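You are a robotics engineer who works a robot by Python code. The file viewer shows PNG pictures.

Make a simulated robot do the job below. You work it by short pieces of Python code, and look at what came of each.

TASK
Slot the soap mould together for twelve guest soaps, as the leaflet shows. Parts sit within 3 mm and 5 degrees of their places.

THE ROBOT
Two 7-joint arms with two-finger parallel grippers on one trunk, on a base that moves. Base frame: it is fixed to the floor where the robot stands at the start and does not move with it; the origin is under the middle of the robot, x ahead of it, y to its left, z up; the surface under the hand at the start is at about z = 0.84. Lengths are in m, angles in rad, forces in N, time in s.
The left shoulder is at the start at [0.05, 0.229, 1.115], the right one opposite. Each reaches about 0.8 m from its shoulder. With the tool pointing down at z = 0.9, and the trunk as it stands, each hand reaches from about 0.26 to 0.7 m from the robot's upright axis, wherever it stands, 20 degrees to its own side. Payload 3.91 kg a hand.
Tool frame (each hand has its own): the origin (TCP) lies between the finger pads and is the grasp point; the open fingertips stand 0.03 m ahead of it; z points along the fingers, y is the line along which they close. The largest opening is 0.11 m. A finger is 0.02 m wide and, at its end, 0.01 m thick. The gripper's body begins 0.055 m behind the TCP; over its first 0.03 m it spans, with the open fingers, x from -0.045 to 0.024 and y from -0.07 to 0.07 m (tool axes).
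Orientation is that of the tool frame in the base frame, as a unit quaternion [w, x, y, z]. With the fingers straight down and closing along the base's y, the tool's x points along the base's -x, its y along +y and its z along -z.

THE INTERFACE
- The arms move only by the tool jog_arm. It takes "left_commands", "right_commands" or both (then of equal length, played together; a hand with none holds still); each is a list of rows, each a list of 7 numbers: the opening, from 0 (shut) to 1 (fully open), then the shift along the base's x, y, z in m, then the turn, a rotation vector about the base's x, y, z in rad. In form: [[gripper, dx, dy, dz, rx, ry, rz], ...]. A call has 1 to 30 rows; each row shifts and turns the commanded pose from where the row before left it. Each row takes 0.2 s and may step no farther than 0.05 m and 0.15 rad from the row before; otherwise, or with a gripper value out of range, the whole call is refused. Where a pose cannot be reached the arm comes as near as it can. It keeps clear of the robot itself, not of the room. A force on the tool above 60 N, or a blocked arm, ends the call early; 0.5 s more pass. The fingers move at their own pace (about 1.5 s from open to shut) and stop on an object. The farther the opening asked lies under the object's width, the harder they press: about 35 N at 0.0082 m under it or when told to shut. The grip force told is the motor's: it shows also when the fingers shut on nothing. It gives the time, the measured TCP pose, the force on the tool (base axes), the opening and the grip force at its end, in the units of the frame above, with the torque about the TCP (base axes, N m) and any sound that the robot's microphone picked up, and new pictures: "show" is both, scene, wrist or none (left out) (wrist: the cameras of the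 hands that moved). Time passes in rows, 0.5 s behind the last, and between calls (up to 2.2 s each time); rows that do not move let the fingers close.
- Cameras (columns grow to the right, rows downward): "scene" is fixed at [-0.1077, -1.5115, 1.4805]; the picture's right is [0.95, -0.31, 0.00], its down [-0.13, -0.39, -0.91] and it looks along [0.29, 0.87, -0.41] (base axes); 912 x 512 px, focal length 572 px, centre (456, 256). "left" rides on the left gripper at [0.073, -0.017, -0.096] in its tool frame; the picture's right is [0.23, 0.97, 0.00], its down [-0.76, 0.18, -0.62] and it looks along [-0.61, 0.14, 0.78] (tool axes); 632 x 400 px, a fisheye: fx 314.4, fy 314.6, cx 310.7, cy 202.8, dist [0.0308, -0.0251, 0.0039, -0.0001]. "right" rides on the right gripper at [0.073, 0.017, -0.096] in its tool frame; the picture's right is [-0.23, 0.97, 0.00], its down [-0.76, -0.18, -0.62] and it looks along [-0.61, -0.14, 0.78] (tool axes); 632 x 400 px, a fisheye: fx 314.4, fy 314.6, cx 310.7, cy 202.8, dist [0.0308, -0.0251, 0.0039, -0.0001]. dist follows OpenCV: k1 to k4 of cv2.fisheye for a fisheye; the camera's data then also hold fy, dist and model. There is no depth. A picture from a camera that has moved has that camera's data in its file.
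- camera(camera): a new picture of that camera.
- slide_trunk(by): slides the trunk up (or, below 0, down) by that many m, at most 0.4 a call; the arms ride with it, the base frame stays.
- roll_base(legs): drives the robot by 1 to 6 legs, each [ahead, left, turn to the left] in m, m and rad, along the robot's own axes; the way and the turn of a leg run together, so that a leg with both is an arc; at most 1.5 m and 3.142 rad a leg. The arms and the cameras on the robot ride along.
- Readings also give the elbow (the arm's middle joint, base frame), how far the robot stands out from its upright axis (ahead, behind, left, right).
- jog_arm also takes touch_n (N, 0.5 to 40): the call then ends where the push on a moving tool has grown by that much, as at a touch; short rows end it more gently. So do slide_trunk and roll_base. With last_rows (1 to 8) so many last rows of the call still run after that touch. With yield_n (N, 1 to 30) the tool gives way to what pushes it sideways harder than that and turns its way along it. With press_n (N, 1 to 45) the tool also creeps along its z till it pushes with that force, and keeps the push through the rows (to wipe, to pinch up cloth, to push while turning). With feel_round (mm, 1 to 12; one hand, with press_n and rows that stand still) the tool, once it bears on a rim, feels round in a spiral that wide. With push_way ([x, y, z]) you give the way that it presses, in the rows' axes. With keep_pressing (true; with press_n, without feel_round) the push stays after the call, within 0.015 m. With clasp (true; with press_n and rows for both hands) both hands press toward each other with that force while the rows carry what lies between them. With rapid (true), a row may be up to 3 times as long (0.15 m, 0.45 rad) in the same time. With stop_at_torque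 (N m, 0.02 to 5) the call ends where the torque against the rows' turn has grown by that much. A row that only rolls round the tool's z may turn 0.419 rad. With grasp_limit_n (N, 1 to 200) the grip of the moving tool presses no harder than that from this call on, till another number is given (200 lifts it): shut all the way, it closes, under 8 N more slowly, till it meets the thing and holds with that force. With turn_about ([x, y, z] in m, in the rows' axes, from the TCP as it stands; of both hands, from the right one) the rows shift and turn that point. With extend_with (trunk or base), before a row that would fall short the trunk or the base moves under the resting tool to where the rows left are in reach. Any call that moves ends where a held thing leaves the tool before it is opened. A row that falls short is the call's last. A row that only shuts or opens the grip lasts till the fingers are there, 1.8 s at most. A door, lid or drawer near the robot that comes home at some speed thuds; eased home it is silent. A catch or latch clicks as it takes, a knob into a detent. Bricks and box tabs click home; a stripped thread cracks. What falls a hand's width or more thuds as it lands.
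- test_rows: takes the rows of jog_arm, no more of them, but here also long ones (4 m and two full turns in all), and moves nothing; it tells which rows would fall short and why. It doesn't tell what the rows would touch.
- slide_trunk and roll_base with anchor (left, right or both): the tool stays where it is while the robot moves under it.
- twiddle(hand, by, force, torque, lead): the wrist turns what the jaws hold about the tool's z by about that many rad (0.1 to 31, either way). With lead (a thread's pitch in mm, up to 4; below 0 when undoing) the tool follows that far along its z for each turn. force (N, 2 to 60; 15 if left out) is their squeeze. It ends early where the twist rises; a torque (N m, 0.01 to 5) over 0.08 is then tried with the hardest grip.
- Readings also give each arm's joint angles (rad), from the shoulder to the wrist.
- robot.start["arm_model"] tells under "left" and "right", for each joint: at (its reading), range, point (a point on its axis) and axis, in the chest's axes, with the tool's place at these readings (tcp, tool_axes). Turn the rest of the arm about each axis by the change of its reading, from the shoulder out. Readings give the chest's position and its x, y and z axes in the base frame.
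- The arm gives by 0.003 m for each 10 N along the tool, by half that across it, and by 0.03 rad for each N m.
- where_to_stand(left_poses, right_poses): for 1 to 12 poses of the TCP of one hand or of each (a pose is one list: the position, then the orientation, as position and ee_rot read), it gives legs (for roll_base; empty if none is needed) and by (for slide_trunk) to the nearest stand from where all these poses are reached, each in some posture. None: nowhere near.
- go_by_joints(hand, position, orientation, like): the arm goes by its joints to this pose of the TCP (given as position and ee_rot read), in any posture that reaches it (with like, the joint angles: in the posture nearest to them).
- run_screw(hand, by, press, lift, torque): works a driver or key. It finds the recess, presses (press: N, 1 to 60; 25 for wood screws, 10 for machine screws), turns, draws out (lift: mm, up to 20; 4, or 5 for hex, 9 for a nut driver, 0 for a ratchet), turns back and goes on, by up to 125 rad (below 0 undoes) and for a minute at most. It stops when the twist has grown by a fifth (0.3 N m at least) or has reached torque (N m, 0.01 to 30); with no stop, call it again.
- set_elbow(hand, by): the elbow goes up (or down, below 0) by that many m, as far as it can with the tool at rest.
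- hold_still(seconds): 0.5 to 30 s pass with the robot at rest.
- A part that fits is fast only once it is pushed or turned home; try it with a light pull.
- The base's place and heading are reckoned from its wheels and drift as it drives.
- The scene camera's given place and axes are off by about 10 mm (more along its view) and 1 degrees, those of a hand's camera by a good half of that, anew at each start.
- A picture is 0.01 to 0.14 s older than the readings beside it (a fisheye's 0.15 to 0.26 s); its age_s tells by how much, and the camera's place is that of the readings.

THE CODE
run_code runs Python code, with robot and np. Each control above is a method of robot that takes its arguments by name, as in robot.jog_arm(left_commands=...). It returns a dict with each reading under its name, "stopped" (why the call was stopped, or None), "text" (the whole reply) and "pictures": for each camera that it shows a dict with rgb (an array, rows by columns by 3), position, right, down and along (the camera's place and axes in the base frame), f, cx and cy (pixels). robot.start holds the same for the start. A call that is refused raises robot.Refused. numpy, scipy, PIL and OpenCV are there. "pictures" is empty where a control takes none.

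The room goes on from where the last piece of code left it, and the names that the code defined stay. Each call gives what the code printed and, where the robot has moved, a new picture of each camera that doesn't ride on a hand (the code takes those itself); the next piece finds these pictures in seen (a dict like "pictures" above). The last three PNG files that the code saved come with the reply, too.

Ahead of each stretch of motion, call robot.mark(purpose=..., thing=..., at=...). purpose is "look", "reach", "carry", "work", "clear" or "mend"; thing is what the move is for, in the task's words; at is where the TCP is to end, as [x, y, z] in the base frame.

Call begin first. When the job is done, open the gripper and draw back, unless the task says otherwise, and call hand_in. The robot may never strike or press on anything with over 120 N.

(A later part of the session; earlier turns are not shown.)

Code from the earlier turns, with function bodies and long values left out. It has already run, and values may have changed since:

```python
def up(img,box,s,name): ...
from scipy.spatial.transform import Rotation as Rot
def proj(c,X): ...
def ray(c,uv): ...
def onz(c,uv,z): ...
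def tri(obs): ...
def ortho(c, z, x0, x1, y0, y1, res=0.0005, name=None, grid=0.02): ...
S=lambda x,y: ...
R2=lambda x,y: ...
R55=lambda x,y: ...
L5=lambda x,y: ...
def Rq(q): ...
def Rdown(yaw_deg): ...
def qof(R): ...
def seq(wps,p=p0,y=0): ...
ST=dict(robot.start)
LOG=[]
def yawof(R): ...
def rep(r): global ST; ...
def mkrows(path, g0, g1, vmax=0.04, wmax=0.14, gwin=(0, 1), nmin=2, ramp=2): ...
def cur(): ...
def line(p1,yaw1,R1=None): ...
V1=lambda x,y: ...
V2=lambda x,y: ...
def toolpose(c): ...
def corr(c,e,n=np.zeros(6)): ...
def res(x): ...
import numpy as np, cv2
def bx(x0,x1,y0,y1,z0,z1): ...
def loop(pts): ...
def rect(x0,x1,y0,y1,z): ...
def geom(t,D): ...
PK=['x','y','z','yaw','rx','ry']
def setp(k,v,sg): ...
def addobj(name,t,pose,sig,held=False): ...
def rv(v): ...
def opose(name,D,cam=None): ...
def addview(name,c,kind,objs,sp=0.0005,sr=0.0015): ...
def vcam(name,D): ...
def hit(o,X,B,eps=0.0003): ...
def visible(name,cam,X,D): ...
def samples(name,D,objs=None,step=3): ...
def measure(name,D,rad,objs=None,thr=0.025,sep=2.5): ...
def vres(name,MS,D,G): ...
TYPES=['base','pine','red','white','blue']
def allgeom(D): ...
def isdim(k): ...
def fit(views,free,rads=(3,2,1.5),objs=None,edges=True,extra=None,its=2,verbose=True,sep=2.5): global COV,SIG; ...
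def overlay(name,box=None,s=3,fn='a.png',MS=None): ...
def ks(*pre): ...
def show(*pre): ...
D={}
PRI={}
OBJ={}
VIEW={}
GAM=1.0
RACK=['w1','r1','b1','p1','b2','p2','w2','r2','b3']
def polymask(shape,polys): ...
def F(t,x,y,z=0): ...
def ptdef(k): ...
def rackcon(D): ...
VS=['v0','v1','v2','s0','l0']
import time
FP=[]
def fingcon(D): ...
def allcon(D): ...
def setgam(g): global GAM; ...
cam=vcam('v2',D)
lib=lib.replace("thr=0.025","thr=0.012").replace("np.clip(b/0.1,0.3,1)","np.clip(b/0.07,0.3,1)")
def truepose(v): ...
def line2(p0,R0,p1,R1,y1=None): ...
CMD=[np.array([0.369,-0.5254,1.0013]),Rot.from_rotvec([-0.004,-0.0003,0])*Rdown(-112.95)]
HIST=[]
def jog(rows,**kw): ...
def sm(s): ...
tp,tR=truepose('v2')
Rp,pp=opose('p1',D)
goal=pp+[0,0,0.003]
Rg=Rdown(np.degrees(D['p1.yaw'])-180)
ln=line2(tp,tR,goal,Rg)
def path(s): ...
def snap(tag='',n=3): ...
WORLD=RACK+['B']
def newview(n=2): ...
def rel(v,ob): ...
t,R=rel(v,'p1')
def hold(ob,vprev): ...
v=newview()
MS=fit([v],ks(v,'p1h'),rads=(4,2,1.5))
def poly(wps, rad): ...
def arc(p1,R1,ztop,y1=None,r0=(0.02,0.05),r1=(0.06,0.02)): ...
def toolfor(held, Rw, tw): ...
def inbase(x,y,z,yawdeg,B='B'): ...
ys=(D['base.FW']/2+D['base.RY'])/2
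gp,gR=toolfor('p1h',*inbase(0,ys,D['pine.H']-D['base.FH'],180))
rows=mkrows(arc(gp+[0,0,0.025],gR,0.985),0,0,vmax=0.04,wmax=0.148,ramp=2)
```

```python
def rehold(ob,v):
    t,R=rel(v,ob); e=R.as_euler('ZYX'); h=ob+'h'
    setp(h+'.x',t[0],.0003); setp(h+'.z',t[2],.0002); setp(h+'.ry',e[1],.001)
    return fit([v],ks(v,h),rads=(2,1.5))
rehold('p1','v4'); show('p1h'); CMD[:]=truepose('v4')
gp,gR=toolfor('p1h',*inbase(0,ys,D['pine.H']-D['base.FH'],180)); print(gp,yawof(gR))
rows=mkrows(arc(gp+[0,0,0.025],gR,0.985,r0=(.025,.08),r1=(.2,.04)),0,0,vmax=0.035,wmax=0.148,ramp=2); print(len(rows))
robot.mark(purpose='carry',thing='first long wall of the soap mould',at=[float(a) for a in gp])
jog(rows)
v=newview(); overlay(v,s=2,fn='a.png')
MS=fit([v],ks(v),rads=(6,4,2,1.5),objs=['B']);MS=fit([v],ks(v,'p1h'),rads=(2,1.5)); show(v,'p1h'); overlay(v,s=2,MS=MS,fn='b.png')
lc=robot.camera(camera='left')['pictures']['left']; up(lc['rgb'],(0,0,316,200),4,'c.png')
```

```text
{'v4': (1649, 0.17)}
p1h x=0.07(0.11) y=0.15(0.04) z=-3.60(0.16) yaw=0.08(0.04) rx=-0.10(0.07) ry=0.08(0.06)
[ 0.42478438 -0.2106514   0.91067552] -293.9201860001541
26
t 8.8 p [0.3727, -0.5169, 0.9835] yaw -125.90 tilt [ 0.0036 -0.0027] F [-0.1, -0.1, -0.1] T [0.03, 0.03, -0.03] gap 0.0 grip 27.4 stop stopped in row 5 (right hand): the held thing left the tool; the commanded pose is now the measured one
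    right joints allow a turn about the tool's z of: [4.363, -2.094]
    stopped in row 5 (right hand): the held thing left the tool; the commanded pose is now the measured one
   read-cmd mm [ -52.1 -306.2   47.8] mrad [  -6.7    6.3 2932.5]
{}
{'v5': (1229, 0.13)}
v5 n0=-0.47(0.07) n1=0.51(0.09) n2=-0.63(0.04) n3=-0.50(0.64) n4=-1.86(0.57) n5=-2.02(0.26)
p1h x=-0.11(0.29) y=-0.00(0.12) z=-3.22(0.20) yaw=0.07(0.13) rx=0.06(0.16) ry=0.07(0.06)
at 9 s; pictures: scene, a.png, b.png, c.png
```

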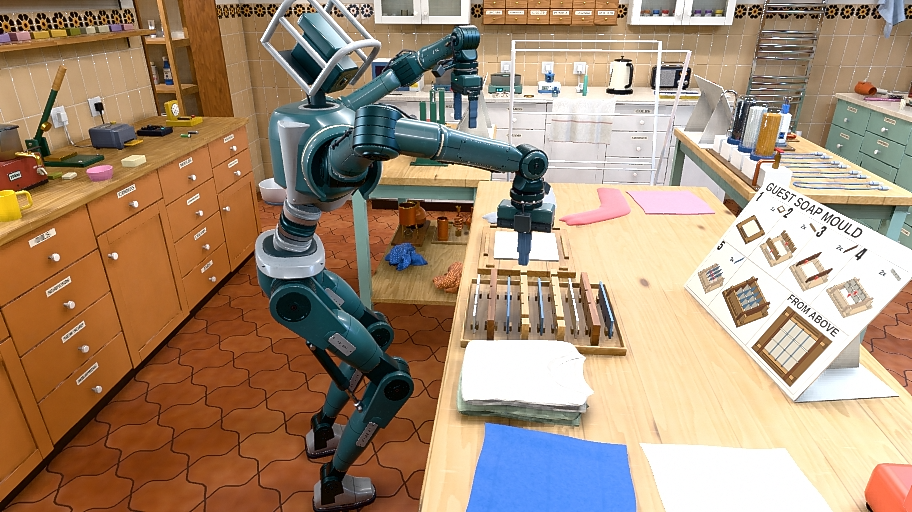

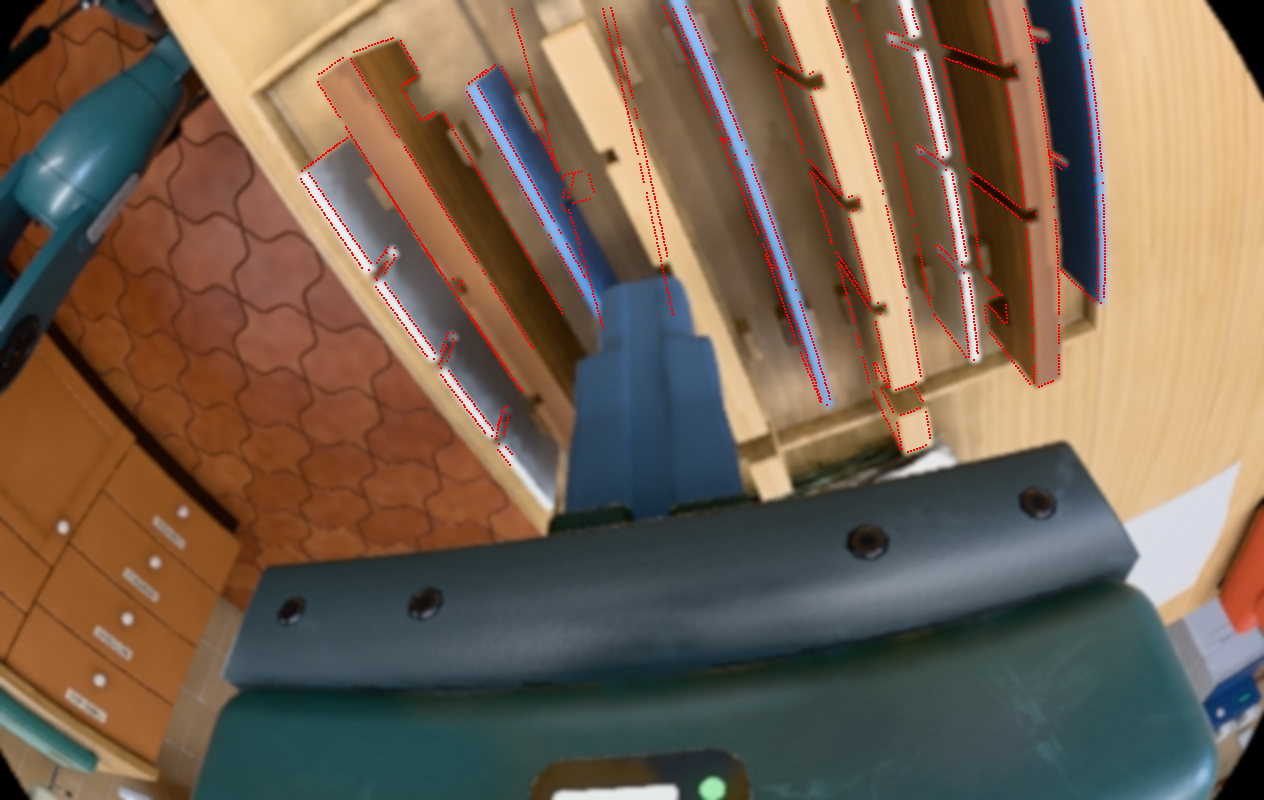

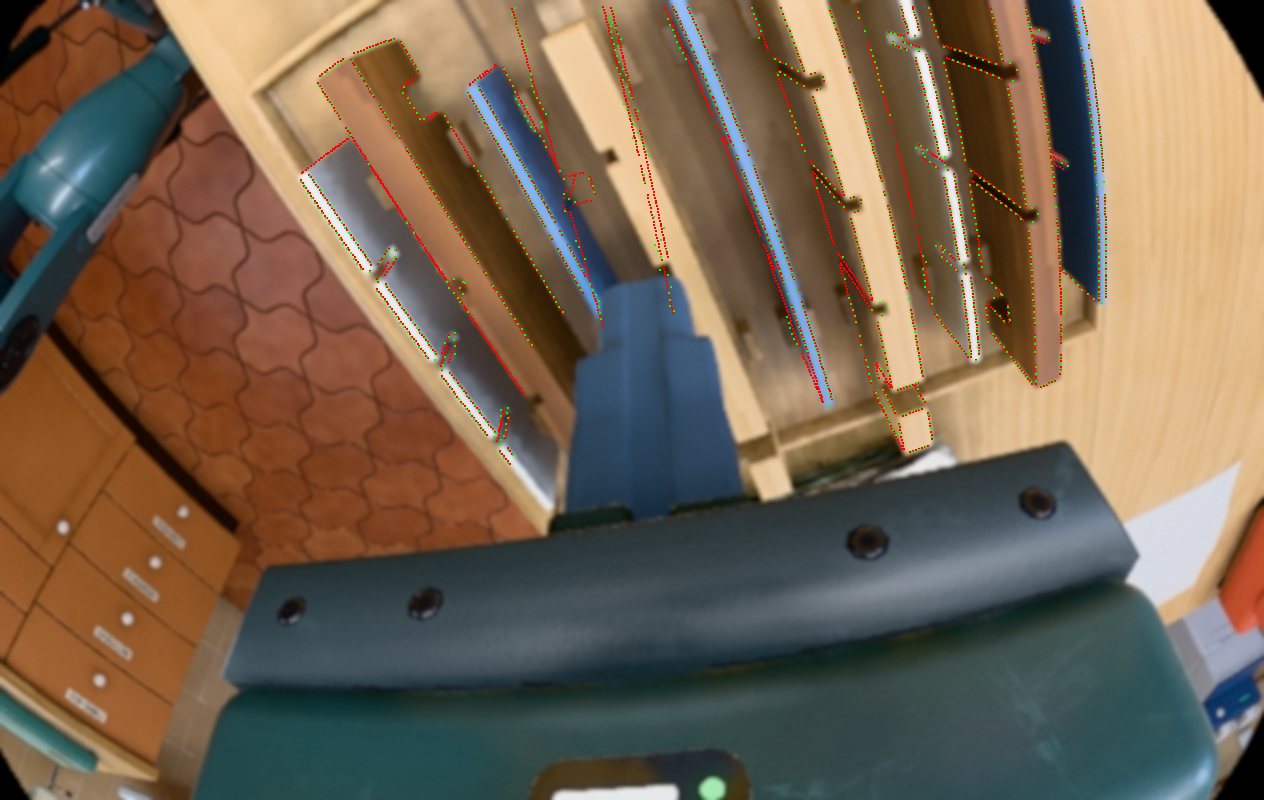

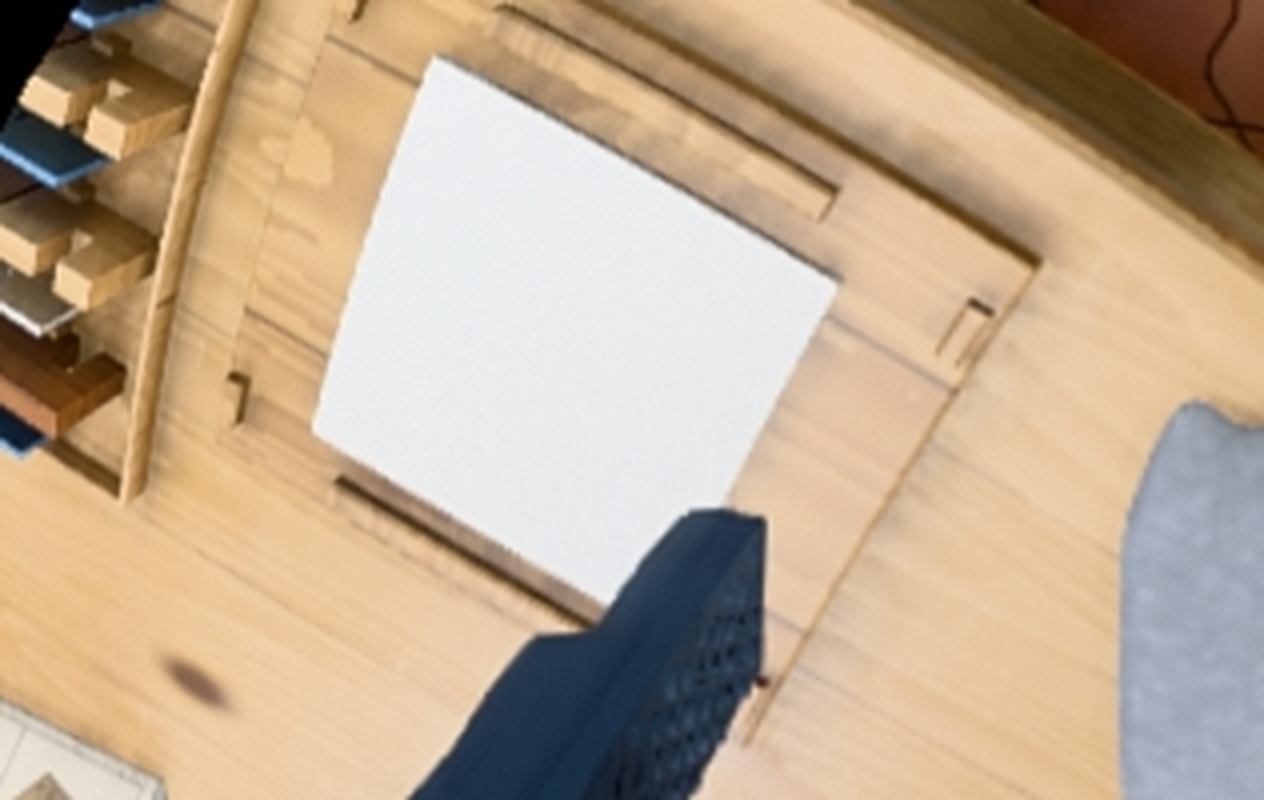

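```python
print(HIST[-1][2]['text']); print(np.round(HIST[-1][0][:6],4))
def copyobj(a,b,sig=[.003,.003,.0002,.01,.01,.001]):
    addobj(b,OBJ[a]['t'],[D[a+'.'+k] for k in PK],sig)
copyobj('p1','p1b',[.003,.003,.002,.01,.02,.01]); WORLD.remove('p1h'); WORLD.append('p1b'); VIEW['v5']['objs']=list(WORLD)
MS=fit(['v5'],ks('v5','p1b'),rads=(4,2,1.5)); show('v5','p1','p1b')
up(LOG[5]['rgb'],(200,0,480,260),4.5,'a.png')
df=np.clip(128+2*(LOG[4]['avg']-LOG[3]['avg']),0,255).astype(np.uint8); up(df,(0,0,632,400),2,'b.png')
sc=np.mean([robot.camera(camera='scene')['pictures']['scene']['rgb'] for i in range(3)],0).astype(np.uint8)
up(sc,(450,215,640,365),7,'c.png')
```

```text
clock: 8.8
left_position: [0.4174, -0.01, 1.1752]
left_ee_rot: [0.0, -0.001, 1.0, 0.0]
left_wrist_force: [0.2, -1.1, 0.3]
left_torque: [0.05, 0.02, 0.02]
left_finger_gap: 0.1098
left_grasp_force: 0.1
left_joint angles: [2.049, 0.15, -1.398, 1.335, -1.147, 1.897, -1.841]
left_elbow: [0.3244, 0.2591, 1.2632]
right_position: [0.3727, -0.5169, 0.9835]
right_ee_rot: [0.002, 0.891, 0.455, 0.001]
right_wrist_force: [-0.1, -0.1, -0.1]
right_torque: [0.03, 0.03, -0.03]
right_finger_gap: 0.0
right_grasp_force: 27.4
right_joint angles: [-0.08, 2.035, -0.168, 1.693, -1.127, 1.283, -0.908]
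right_elbow: [0.0811, -0.5094, 1.2517]
right joints allow a turn about the tool's z of: [4.363, -2.094]
trunk travel left (down, up): [-0.336, 0.167]
robot x, y, heading: [-0.0025, 0.0005, 0.002]
stands out: [0.462, 0.295, 0.319, 0.577]
chest position: [-0.0002, 0.0009, 1.1161]
chest axes: [[1.0, 0.0, 0.0], [0.0, 1.0, 0.0], [0.0, 0.0, 1.0]]
stopped in row 5 (right hand): the held thing left the tool; the commanded pose is now the measured one
[[ 0.000e+00  0.000e+00  0.000e+00  1.160e-02  0.000e+00  0.000e+00
   0.000e+00]
 [ 0.000e+00  0.000e+00  0.000e+00  2.310e-02  0.000e+00  0.000e+00
   0.000e+00]
 [ 0.000e+00  1.000e-04  5.000e-04  3.460e-02 -0.000e+00  0.000e+00
  -4.400e-03]
 [ 0.000e+00  2.500e-03  1.410e-02  1.730e-02 -1.000e-04  2.000e-04
  -1.357e-01]
 [ 0.000e+00  2.700e-03  1.530e-02  2.100e-03 -1.000e-04  2.000e-04
  -1.466e-01]
 [ 0.000e+00  2.700e-03  1.530e-02  0.000e+00 -1.000e-04  2.000e-04
  -1.466e-01]]
{'v5': (1293, 0.12)}
v5 n0=-0.45(0.07) n1=0.56(0.09) n2=-0.61(0.04) n3=-0.63(0.64) n4=-1.78(0.57) n5=-2.14(0.26)
p1 x=367.51(0.00) y=-538.03(0.00) z=893.16(0.00) yaw=66.14(0.00) rx=-0.02(0.00) ry=-0.00(0.00)
p1b x=367.50(0.16) y=-536.16(0.17) z=891.91(0.89) yaw=66.19(0.08) rx=-0.20(0.12) ry=0.41(0.47)
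at 9 s; pictures: a.png, b.png, c.png
```

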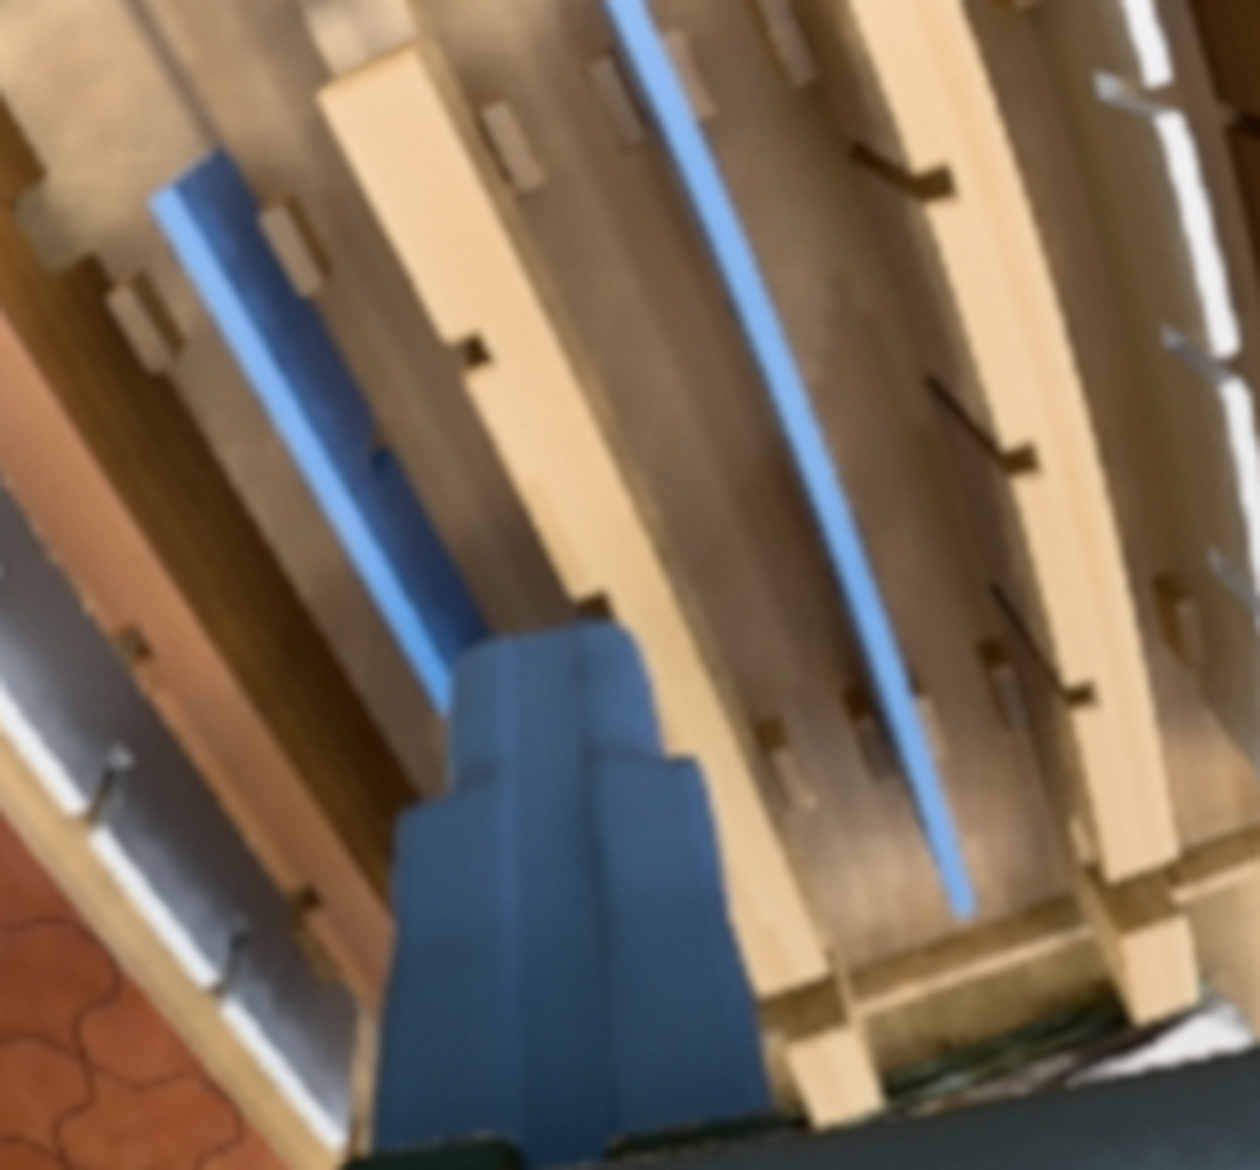

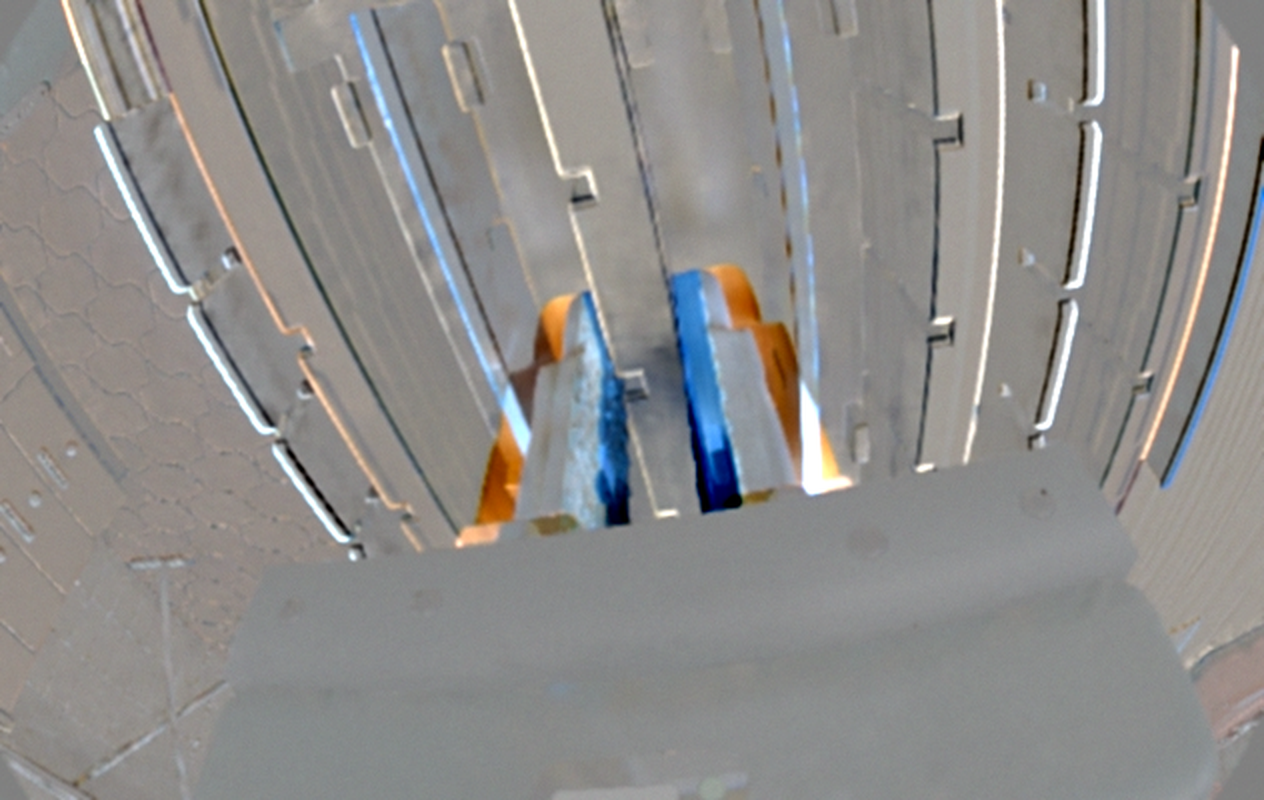

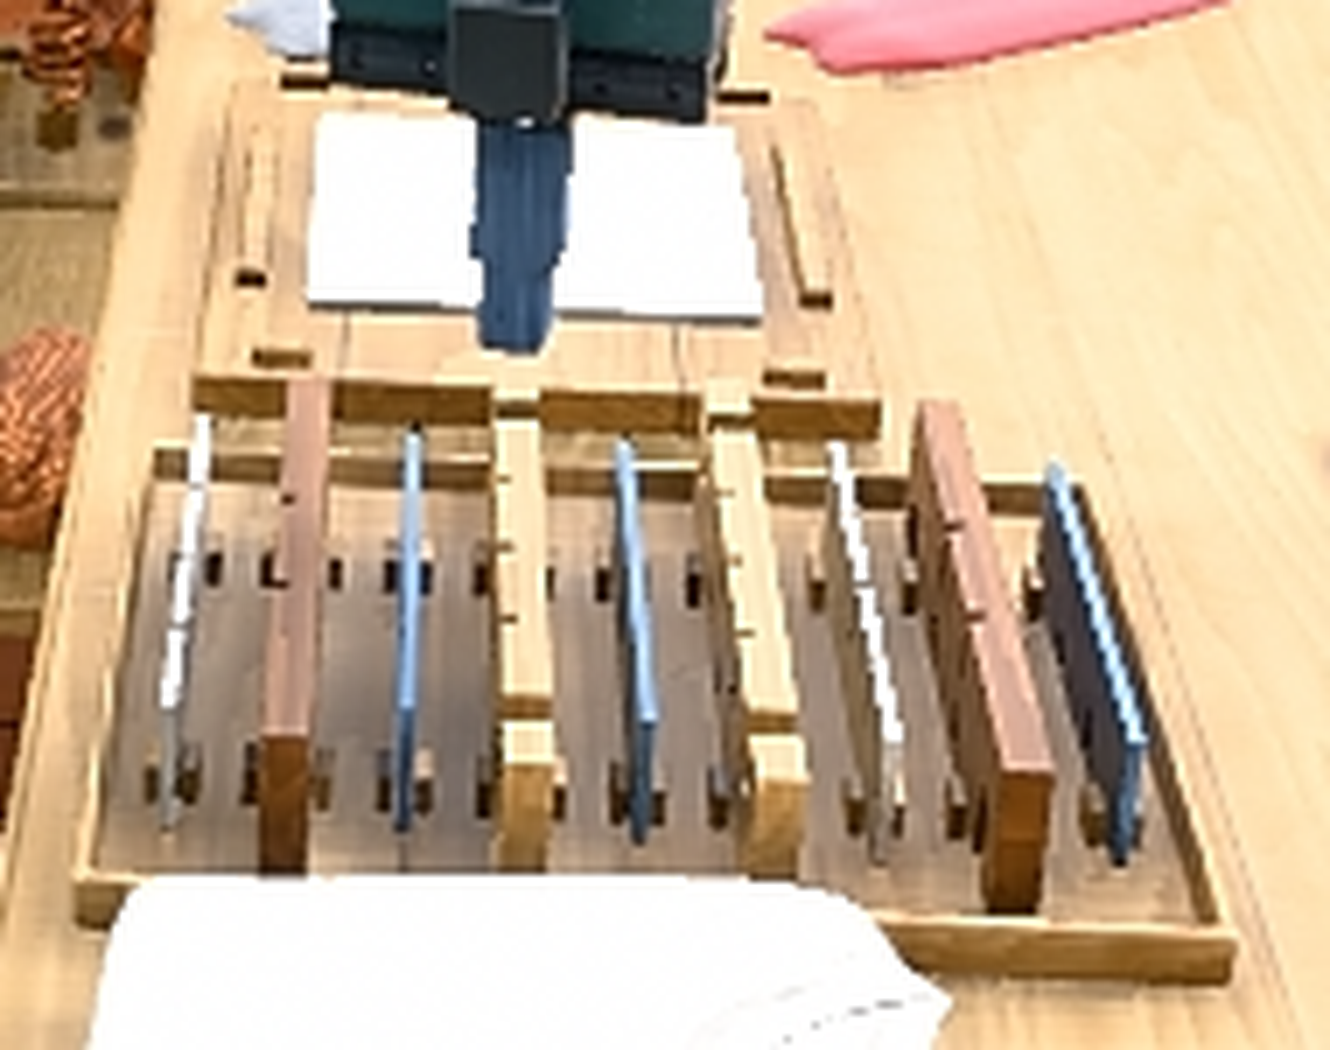

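```python
setp('p1b.z',D['p1.z'],.0002); setp('p1b.ry',0,.001)
MS=fit(['v5'],ks('v5','p1b'),rads=(2,1.5)); show('p1b')
CMD[:]=truepose('v5')
def dive(goal,Rg,frac=0.6):
    ln=line2(CMD[0],CMD[1],goal,Rg)
    def path(s):
        p,R=ln(sm(s/frac)); p=p.copy(); p[2]=ln(s)[0][2]; return p,R
    return path
goal=opose('p1b',D)[1]+[0,0,-0.003]; Rg=Rdown(np.degrees(D['p1b.yaw'])-180)
rows=mkrows(dive(goal,Rg,0.5),0.027/.11,0.027/.11,vmax=0.016)
robot.mark(purpose='mend',thing='first long wall of the soap mould',at=[float(a) for a in goal])
jog(rows)
v=newview(); MS=fit([v],ks(v),rads=(6,4,2)); MS=fit([v],ks(v,'p1b'),rads=(2,1.5)); show(v,'p1b'); overlay(v,s=2,MS=MS)
t,R=rel(v,'p1b'); print((t*1000).round(2),R.as_euler('ZYX',degrees=True).round(2))
```

```text
{'v5': (1292, 0.13)}
p1b x=367.75(0.09) y=-535.92(0.14) z=893.09(0.19) yaw=66.16(0.07) rx=-0.10(0.11) ry=0.01(0.06)
t 11.1 p [0.3682, -0.5353, 0.8903] yaw -113.67 tilt [0. 0.] F [-0.2, -0.5, 0.8] T [-0.03, -0.02, 0.02] gap 0.027 grip 0.0 stop None
    right joints allow a turn about the tool's z of: [4.712, -1.92]
   read-cmd mm [0.5 0.6 0.2] mrad [-0. -0.  3.]
{'v6': (1645, 0.19)}
{'v6': (1646, 0.18)}
v6 n0=0.03(0.02) n1=0.36(0.03) n2=2.17(0.02) n3=-0.53(0.39) n4=-0.99(0.34) n5=-4.07(0.22)
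p1b x=367.99(0.07) y=-535.50(0.09) z=892.81(0.16) yaw=66.24(0.04) rx=-0.03(0.07) ry=0.02(0.06)
[-0.1  -0.02  0.34] [0.24 0.01 0.04]
at 11 s; pictures: scene, a.png
```

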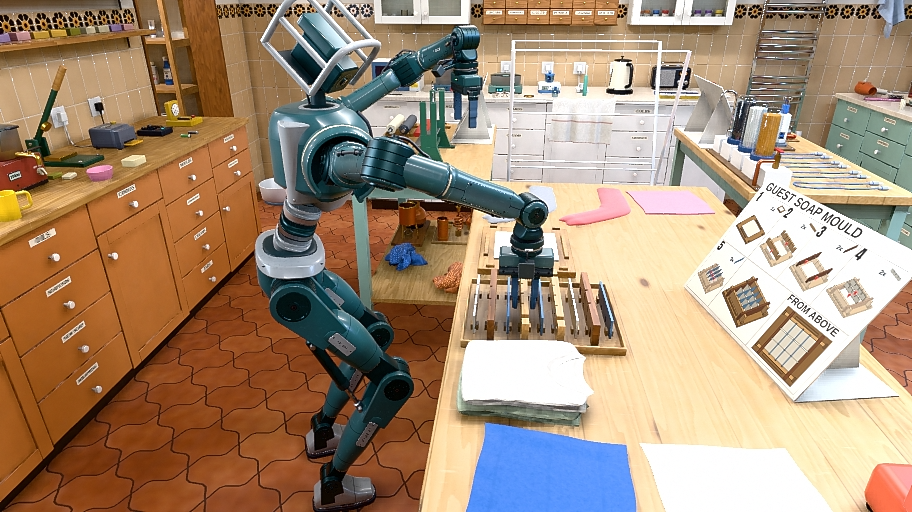

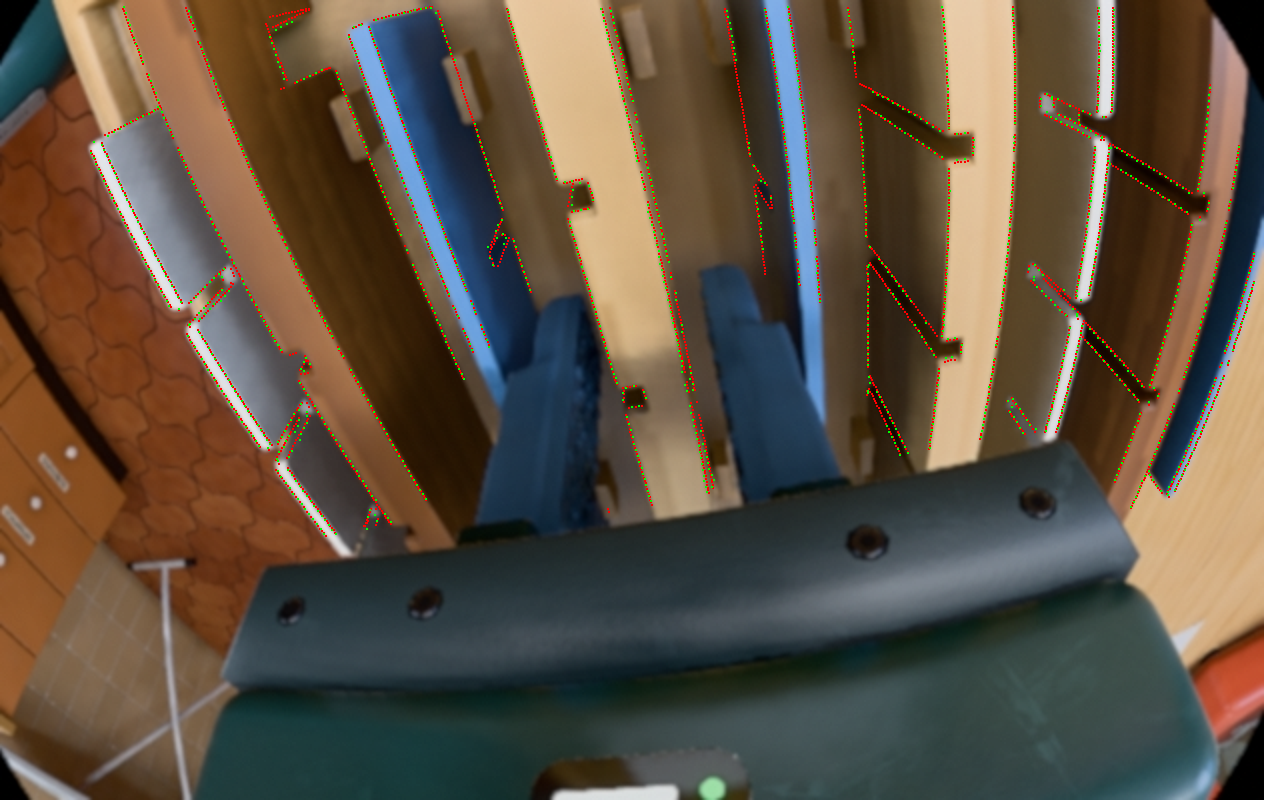

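```python
jog([[0,0,0,0,0,0,0]])
hold('p1b','v6'); v=newview(); MS=fit([v],ks(v),rads=(4,2,1.5),objs=RACK); rehold('p1b',v); show(v,'p1bh')
jog([[0,0,0,.005,0,0,0]]*4,touch_n=15)
v=newview(); MS=fit([v],ks(v),rads=(4,2,1.5),objs=RACK); overlay(v,s=2,MS=MS); show(v)
```

```text
t 11.6 p [0.3683, -0.5354, 0.8904] yaw -113.67 tilt [0. 0.] F [0.8, 0.5, 0.6] T [-0.01, 0.02, 0.02] gap 0.0138 grip 34.7 stop None
    left_mean force: [-0.17, 0.1, -0.08]
    right_mean force: [0.18, 0.21, 0.24]
    right joints allow a turn about the tool's z of: [4.712, -1.92]
   read-cmd mm [0.6 0.5 0.3] mrad [-0. -0.  3.]
{'v7': (1491, 0.19)}
{'v7': (1659, 0.18)}
v7 n0=-0.09(0.02) n1=0.52(0.03) n2=0.22(0.02) n3=-0.42(0.38) n4=-0.82(0.33) n5=-3.58(0.22)
p1bh x=-0.17(0.09) y=0.19(0.04) z=2.08(0.15) yaw=0.24(0.04) rx=-0.07(0.06) ry=0.03(0.06)
t 12.9 p [0.3676, -0.5359, 0.9103] yaw -113.67 tilt [0. 0.] F [0.3, -0.1, -1.4] T [-0.01, -0.02, 0.02] gap 0.0138 grip 35.0 stop None
    right joints allow a turn about the tool's z of: [4.712, -1.92]
   read-cmd mm [-0.1  0.   0.2] mrad [-0. -0.  3.]
{'v8': (1446, 0.17)}
v8 n0=0.93(0.03) n1=1.44(0.04) n2=-0.09(0.02) n3=-1.16(0.41) n4=-2.22(0.35) n5=-4.77(0.23)
at 13 s; pictures: scene, a.png
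```

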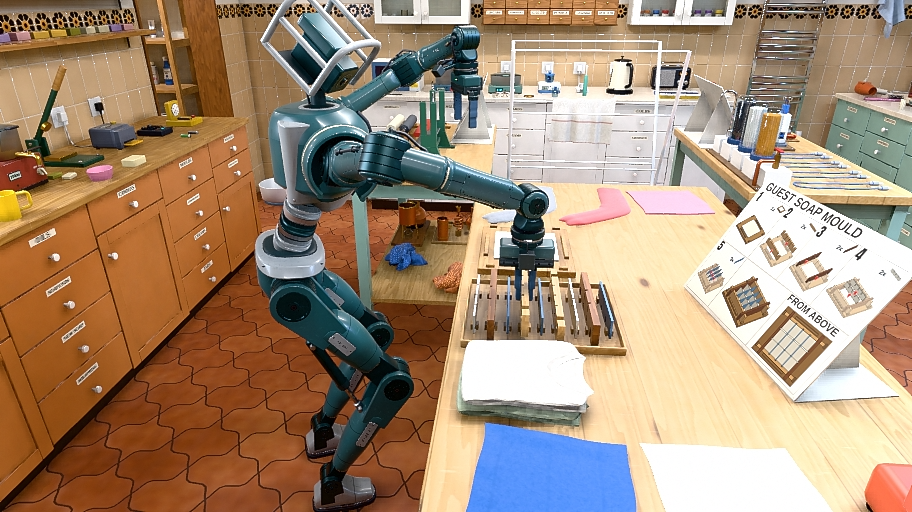

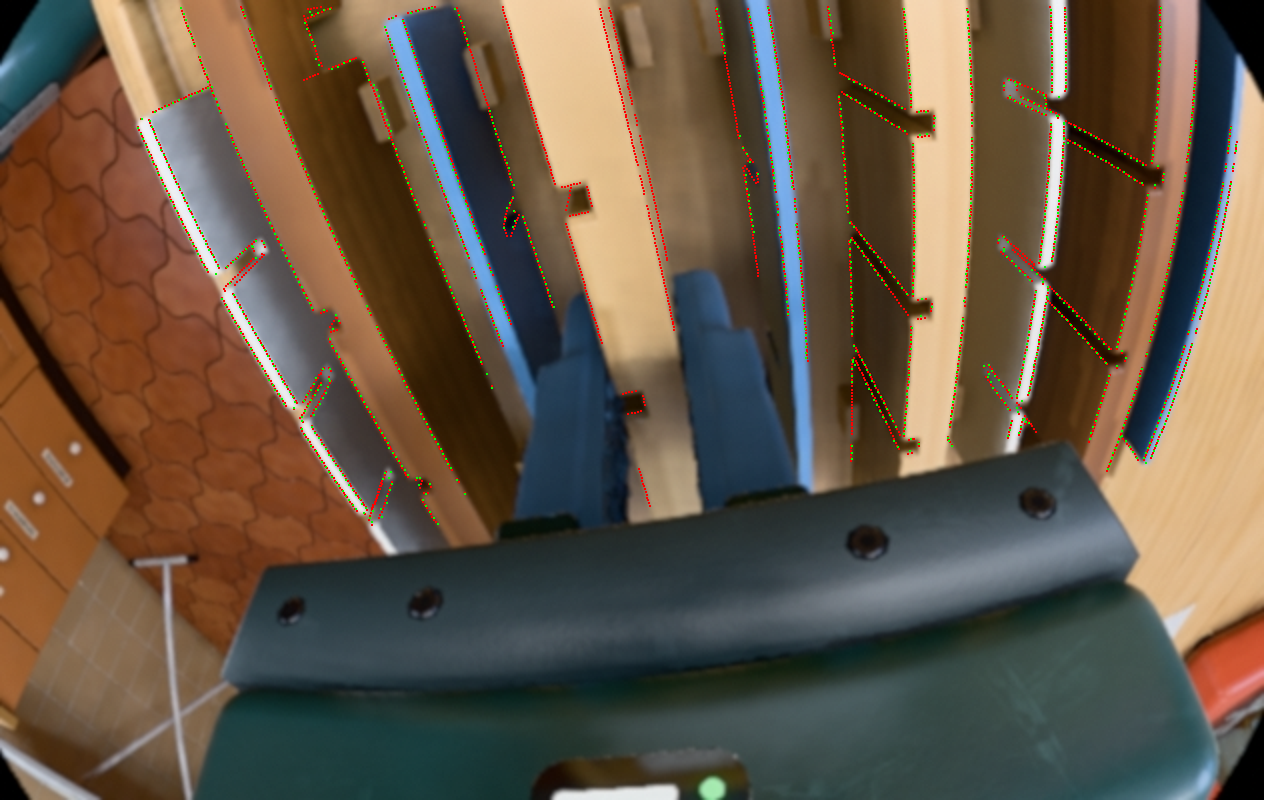

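```python
def still(g,n=2): return [[g,0,0,0,0,0,0]]*n
p7,R7=truepose('v7'); CMD[:]=[p7+[0,0,.02],R7]
gp,gR=toolfor('p1bh',*inbase(0,ys,D['pine.H']-D['base.FH'],180)); print(gp,yawof(gR))
rows=mkrows(arc(gp+[0,0,0.022],gR,0.97,r0=(.018,.08),r1=(.2,.04)),0,0,vmax=0.025,wmax=0.148,ramp=2); print(len(rows))
robot.mark(purpose='carry',thing='first long wall of the soap mould',at=[float(a) for a in gp])
r=jog(rows+still(0))
v=newview(); overlay(v,s=2,fn='a.png')
lc=robot.camera(camera='left')['pictures']['left']; up(lc['rgb'],(0,0,316,200),4,'c.png')
```

```text
[ 0.4246517  -0.2108688   0.90499432] -294.08044300239914
26
t 18.7 p [0.4252, -0.211, 0.9267] yaw -293.67 tilt [ 0.0028 -0.0006] F [0.5, -0.3, -0.9] T [-0.01, 0.0, -0.04] gap 0.0138 grip 34.9 stop None
    left_mean force: [0.04, -0.07, -0.14]
    right_mean force: [-0.21, 0.27, -1.22]
    right joints allow a turn about the tool's z of: [0.0, -5.934]
   read-cmd mm [ 0.5 -0.1 -0.3] mrad [ 0.4 -1.8  7.2]
at 19 s; pictures: scene, a.png, c.png
```

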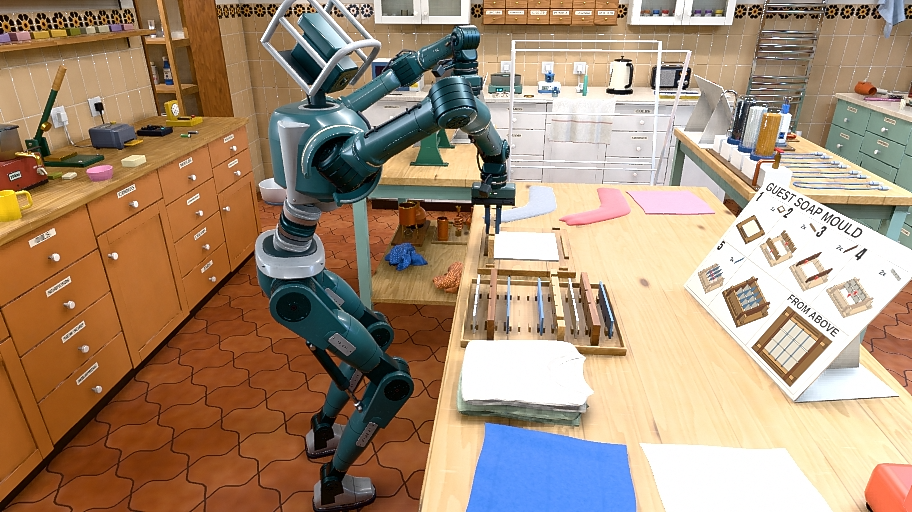

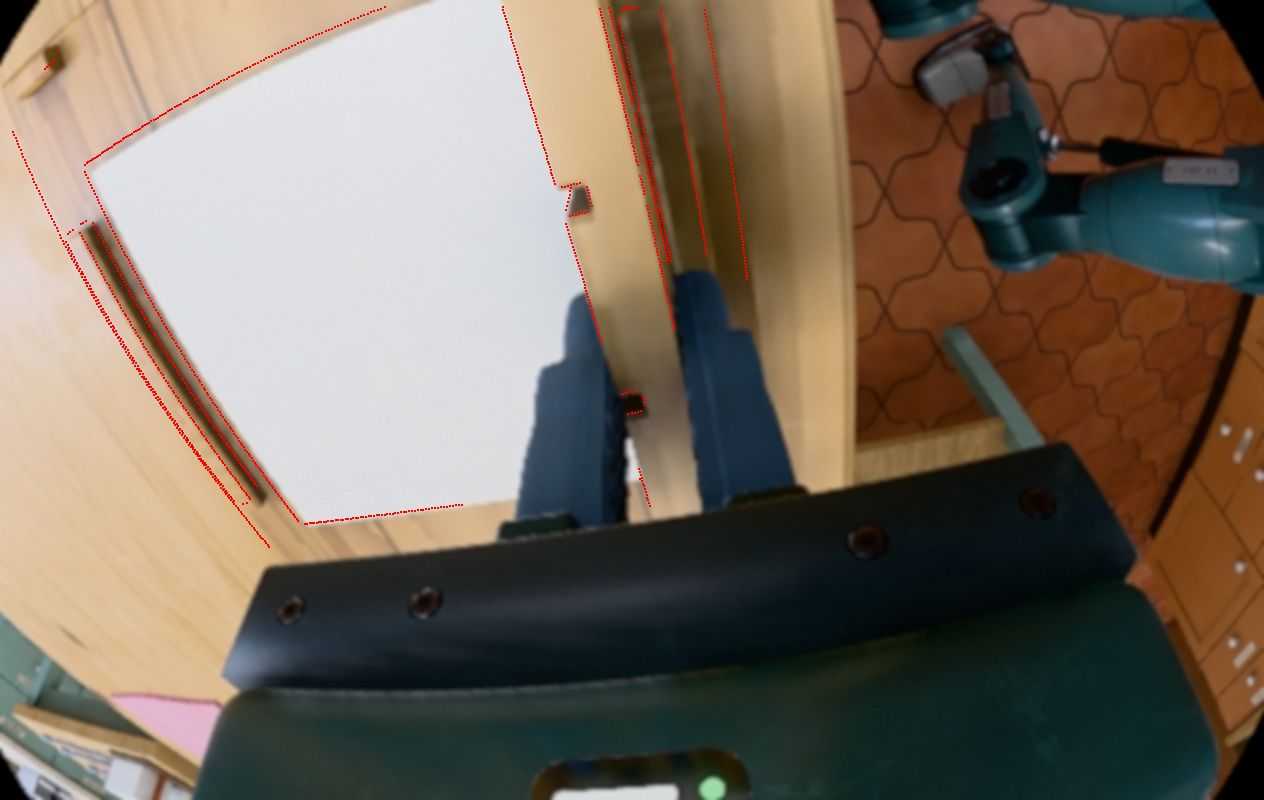

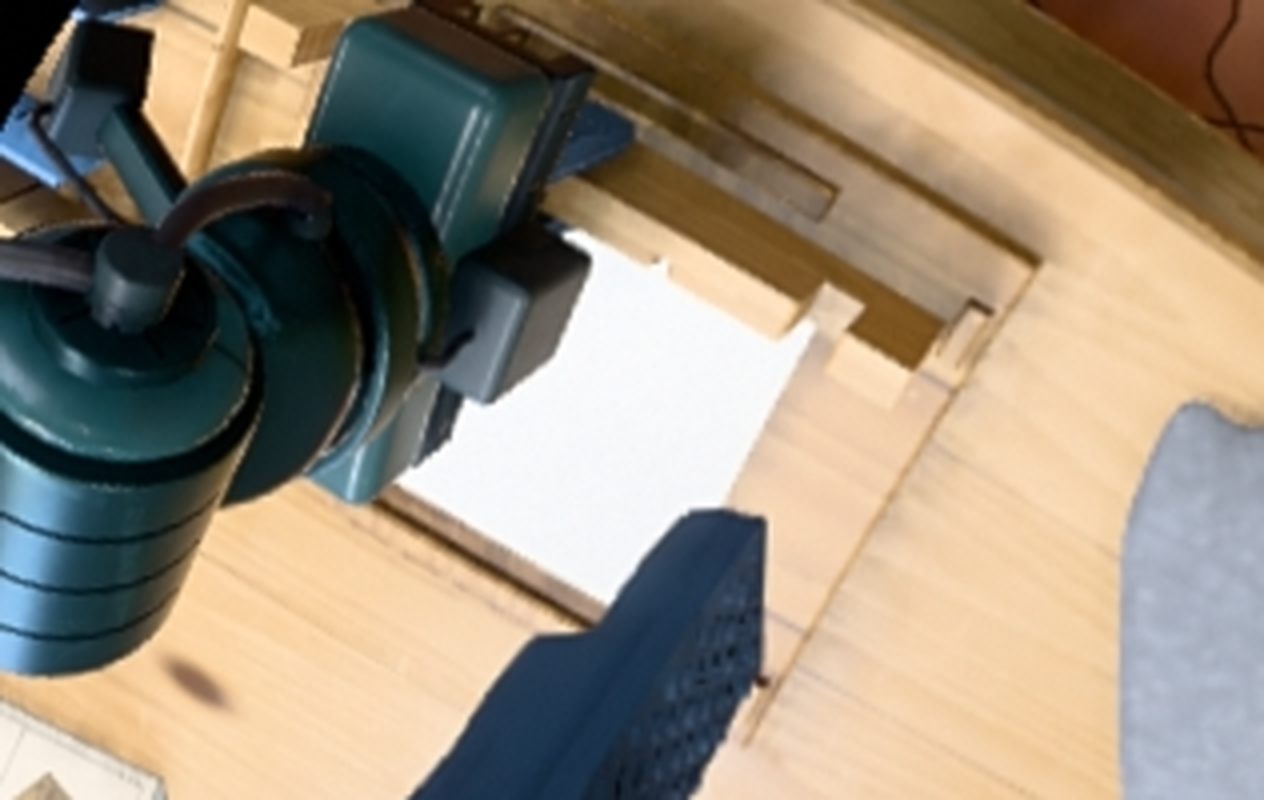

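```python
print(ST['right_joint angles'],ST['right_elbow'])
for i in (1,2,3,5,6):
    for j in range(6): PRI['v%d.n%d'%(i,j)]=(0,(0.0015 if j<2 else 0.002) if j<3 else (0.004 if j<5 else 0.01))
for i in (0,4,7,8,9):
    for j in range(6): PRI['v%d.n%d'%(i,j)]=(0,0.0006 if j<3 else 0.003)
MS=fit(['v9'],ks('B'),rads=(8,5,3),objs=['B'],sep=6)
t0=time.time()
MS=fit(VS,list(D),rads=(3,2,1.5,1.2),extra=allcon)
print(time.time()-t0)
show('E','G',*TYPES,'B','p1bh','p2',*VS,'zr')
overlay('v9',(0,0,400,290),s=3.5,MS=MS)
```

```text
[-0.848, 2.515, 0.632, 1.95, -1.131, 0.99, 2.896] [0.2511, -0.4004, 1.2762]
{'v9': (361, 0.3)}
{'v0': (976, 0.18), 'v1': (1148, 0.15), 'v2': (1397, 0.13), 's0': (325, 0.23), 'l0': (472, 0.2), 'v3': (1633, 0.11), 'v4': (1635, 0.11), 'v5': (1289, 0.12), 'v6': (1642, 0.11), 'v7': (1640, 0.11), 'v8': (1610, 0.11), 'v9': (538, 0.14)}
17.23919987678528
E E0=4.64(0.24) E1=-5.52(0.22) E2=-7.29(0.27) E3=-0.61(1.30) E4=-1.66(1.50) E5=-6.37(1.55) Ef=-1.22(0.86) Ecx=511.39(322.18) Ecy=321.71(391.82)
G pitchA=44.03(0.08) pitchB=55.42(0.13) GW=4.97(0.04) GD=5.04(0.02)
base FL=173.59(0.41) FW=163.36(0.35) FH=6.35(0.16) L=277.85(0.62) W=238.49(0.50) H=17.50(0.44) RL=138.30(0.65) RY=97.33(0.21) RW=10.12(0.16) RH=7.10(0.15) SX=127.25(0.34) SW=6.18(0.46) SY=89.20(0.83) SL=19.81(1.57)
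pine L=248.62(0.47) T=13.92(0.03) H=49.15(0.16) NX=93.16(0.18) NW=14.95(0.18) ND=24.18(0.27)
red L=227.71(0.42) T=13.81(0.03) H=49.54(0.14) NX=87.96(0.17) NW=15.08(0.11) ND=24.29(0.18)
white L=181.41(0.32) T=4.07(0.02) H=43.46(0.16) NW=5.12(0.04) ND=21.49(0.08)
blue L=171.67(0.34) T=3.85(0.02) H=43.44(0.17) NW=5.41(0.25) ND=21.30(0.33)
B x=507.10(0.52) y=-245.11(0.49) z=864.26(0.42) yaw=66.33(0.10) rx=0.00(0.02) ry=-0.00(0.02)
p1bh x=-0.27(0.17) y=0.18(0.11) z=2.45(0.16) yaw=0.10(0.09) rx=-0.15(0.07) ry=0.01(0.06)
p2 x=429.98(0.33) y=-565.81(0.36) z=893.77(0.24) yaw=66.23(0.09) rx=0.38(0.09) ry=0.01(0.03)
v0 n0=0.01(0.42) n1=0.37(0.42) n2=-0.49(0.46) n3=3.21(1.38) n4=-4.28(1.45) n5=-0.64(1.25)
v1 n0=-0.91(0.37) n1=0.06(0.38) n2=0.80(0.39) n3=-3.54(1.49) n4=-4.24(1.50) n5=11.61(1.31)
v2 n0=0.49(0.30) n1=-1.81(0.31) n2=0.95(0.25) n3=8.21(1.33) n4=-2.19(1.24) n5=2.08(1.26)
s0 n0=0.72(2.29) n1=12.96(2.18) n2=-6.45(1.85) n3=-13.97(1.27) n4=6.28(2.14) n5=-3.91(1.64)
l0 n0=-1.54(1.26) n1=1.35(1.34) n2=-5.02(1.37) n3=1.63(2.40) n4=4.95(2.36) n5=-9.15(1.88)
v3 n0=-0.55(0.29) n1=-0.25(0.29) n2=1.01(0.22) n3=-0.75(1.11) n4=-1.82(1.09) n5=0.42(1.25)
v4 n0=-0.53(0.29) n1=-0.10(0.29) n2=-0.03(0.22) n3=-0.47(1.10) n4=-2.05(1.08) n5=0.28(1.24)
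v5 n0=-0.29(0.30) n1=-0.29(0.30) n2=-0.17(0.24) n3=1.01(1.25) n4=-0.47(1.26) n5=1.32(1.26)
v6 n0=0.06(0.29) n1=-0.45(0.29) n2=2.14(0.23) n3=0.18(1.10) n4=-0.11(1.09) n5=-0.44(1.25)
v7 n0=-0.07(0.29) n1=-0.28(0.29) n2=0.18(0.23) n3=0.30(1.10) n4=-0.13(1.08) n5=-0.13(1.24)
v8 n0=1.03(0.29) n1=0.65(0.29) n2=-0.04(0.22) n3=-0.03(1.11) n4=-1.44(1.09) n5=-1.23(1.24)
v9 n0=-0.25(0.46) n1=-0.32(0.47) n2=0.85(0.41) n3=-0.66(1.74) n4=-1.24(2.08) n5=-0.27(1.76)
zr zr=844.60(0.30)
at 19 s; pictures: a.png
```

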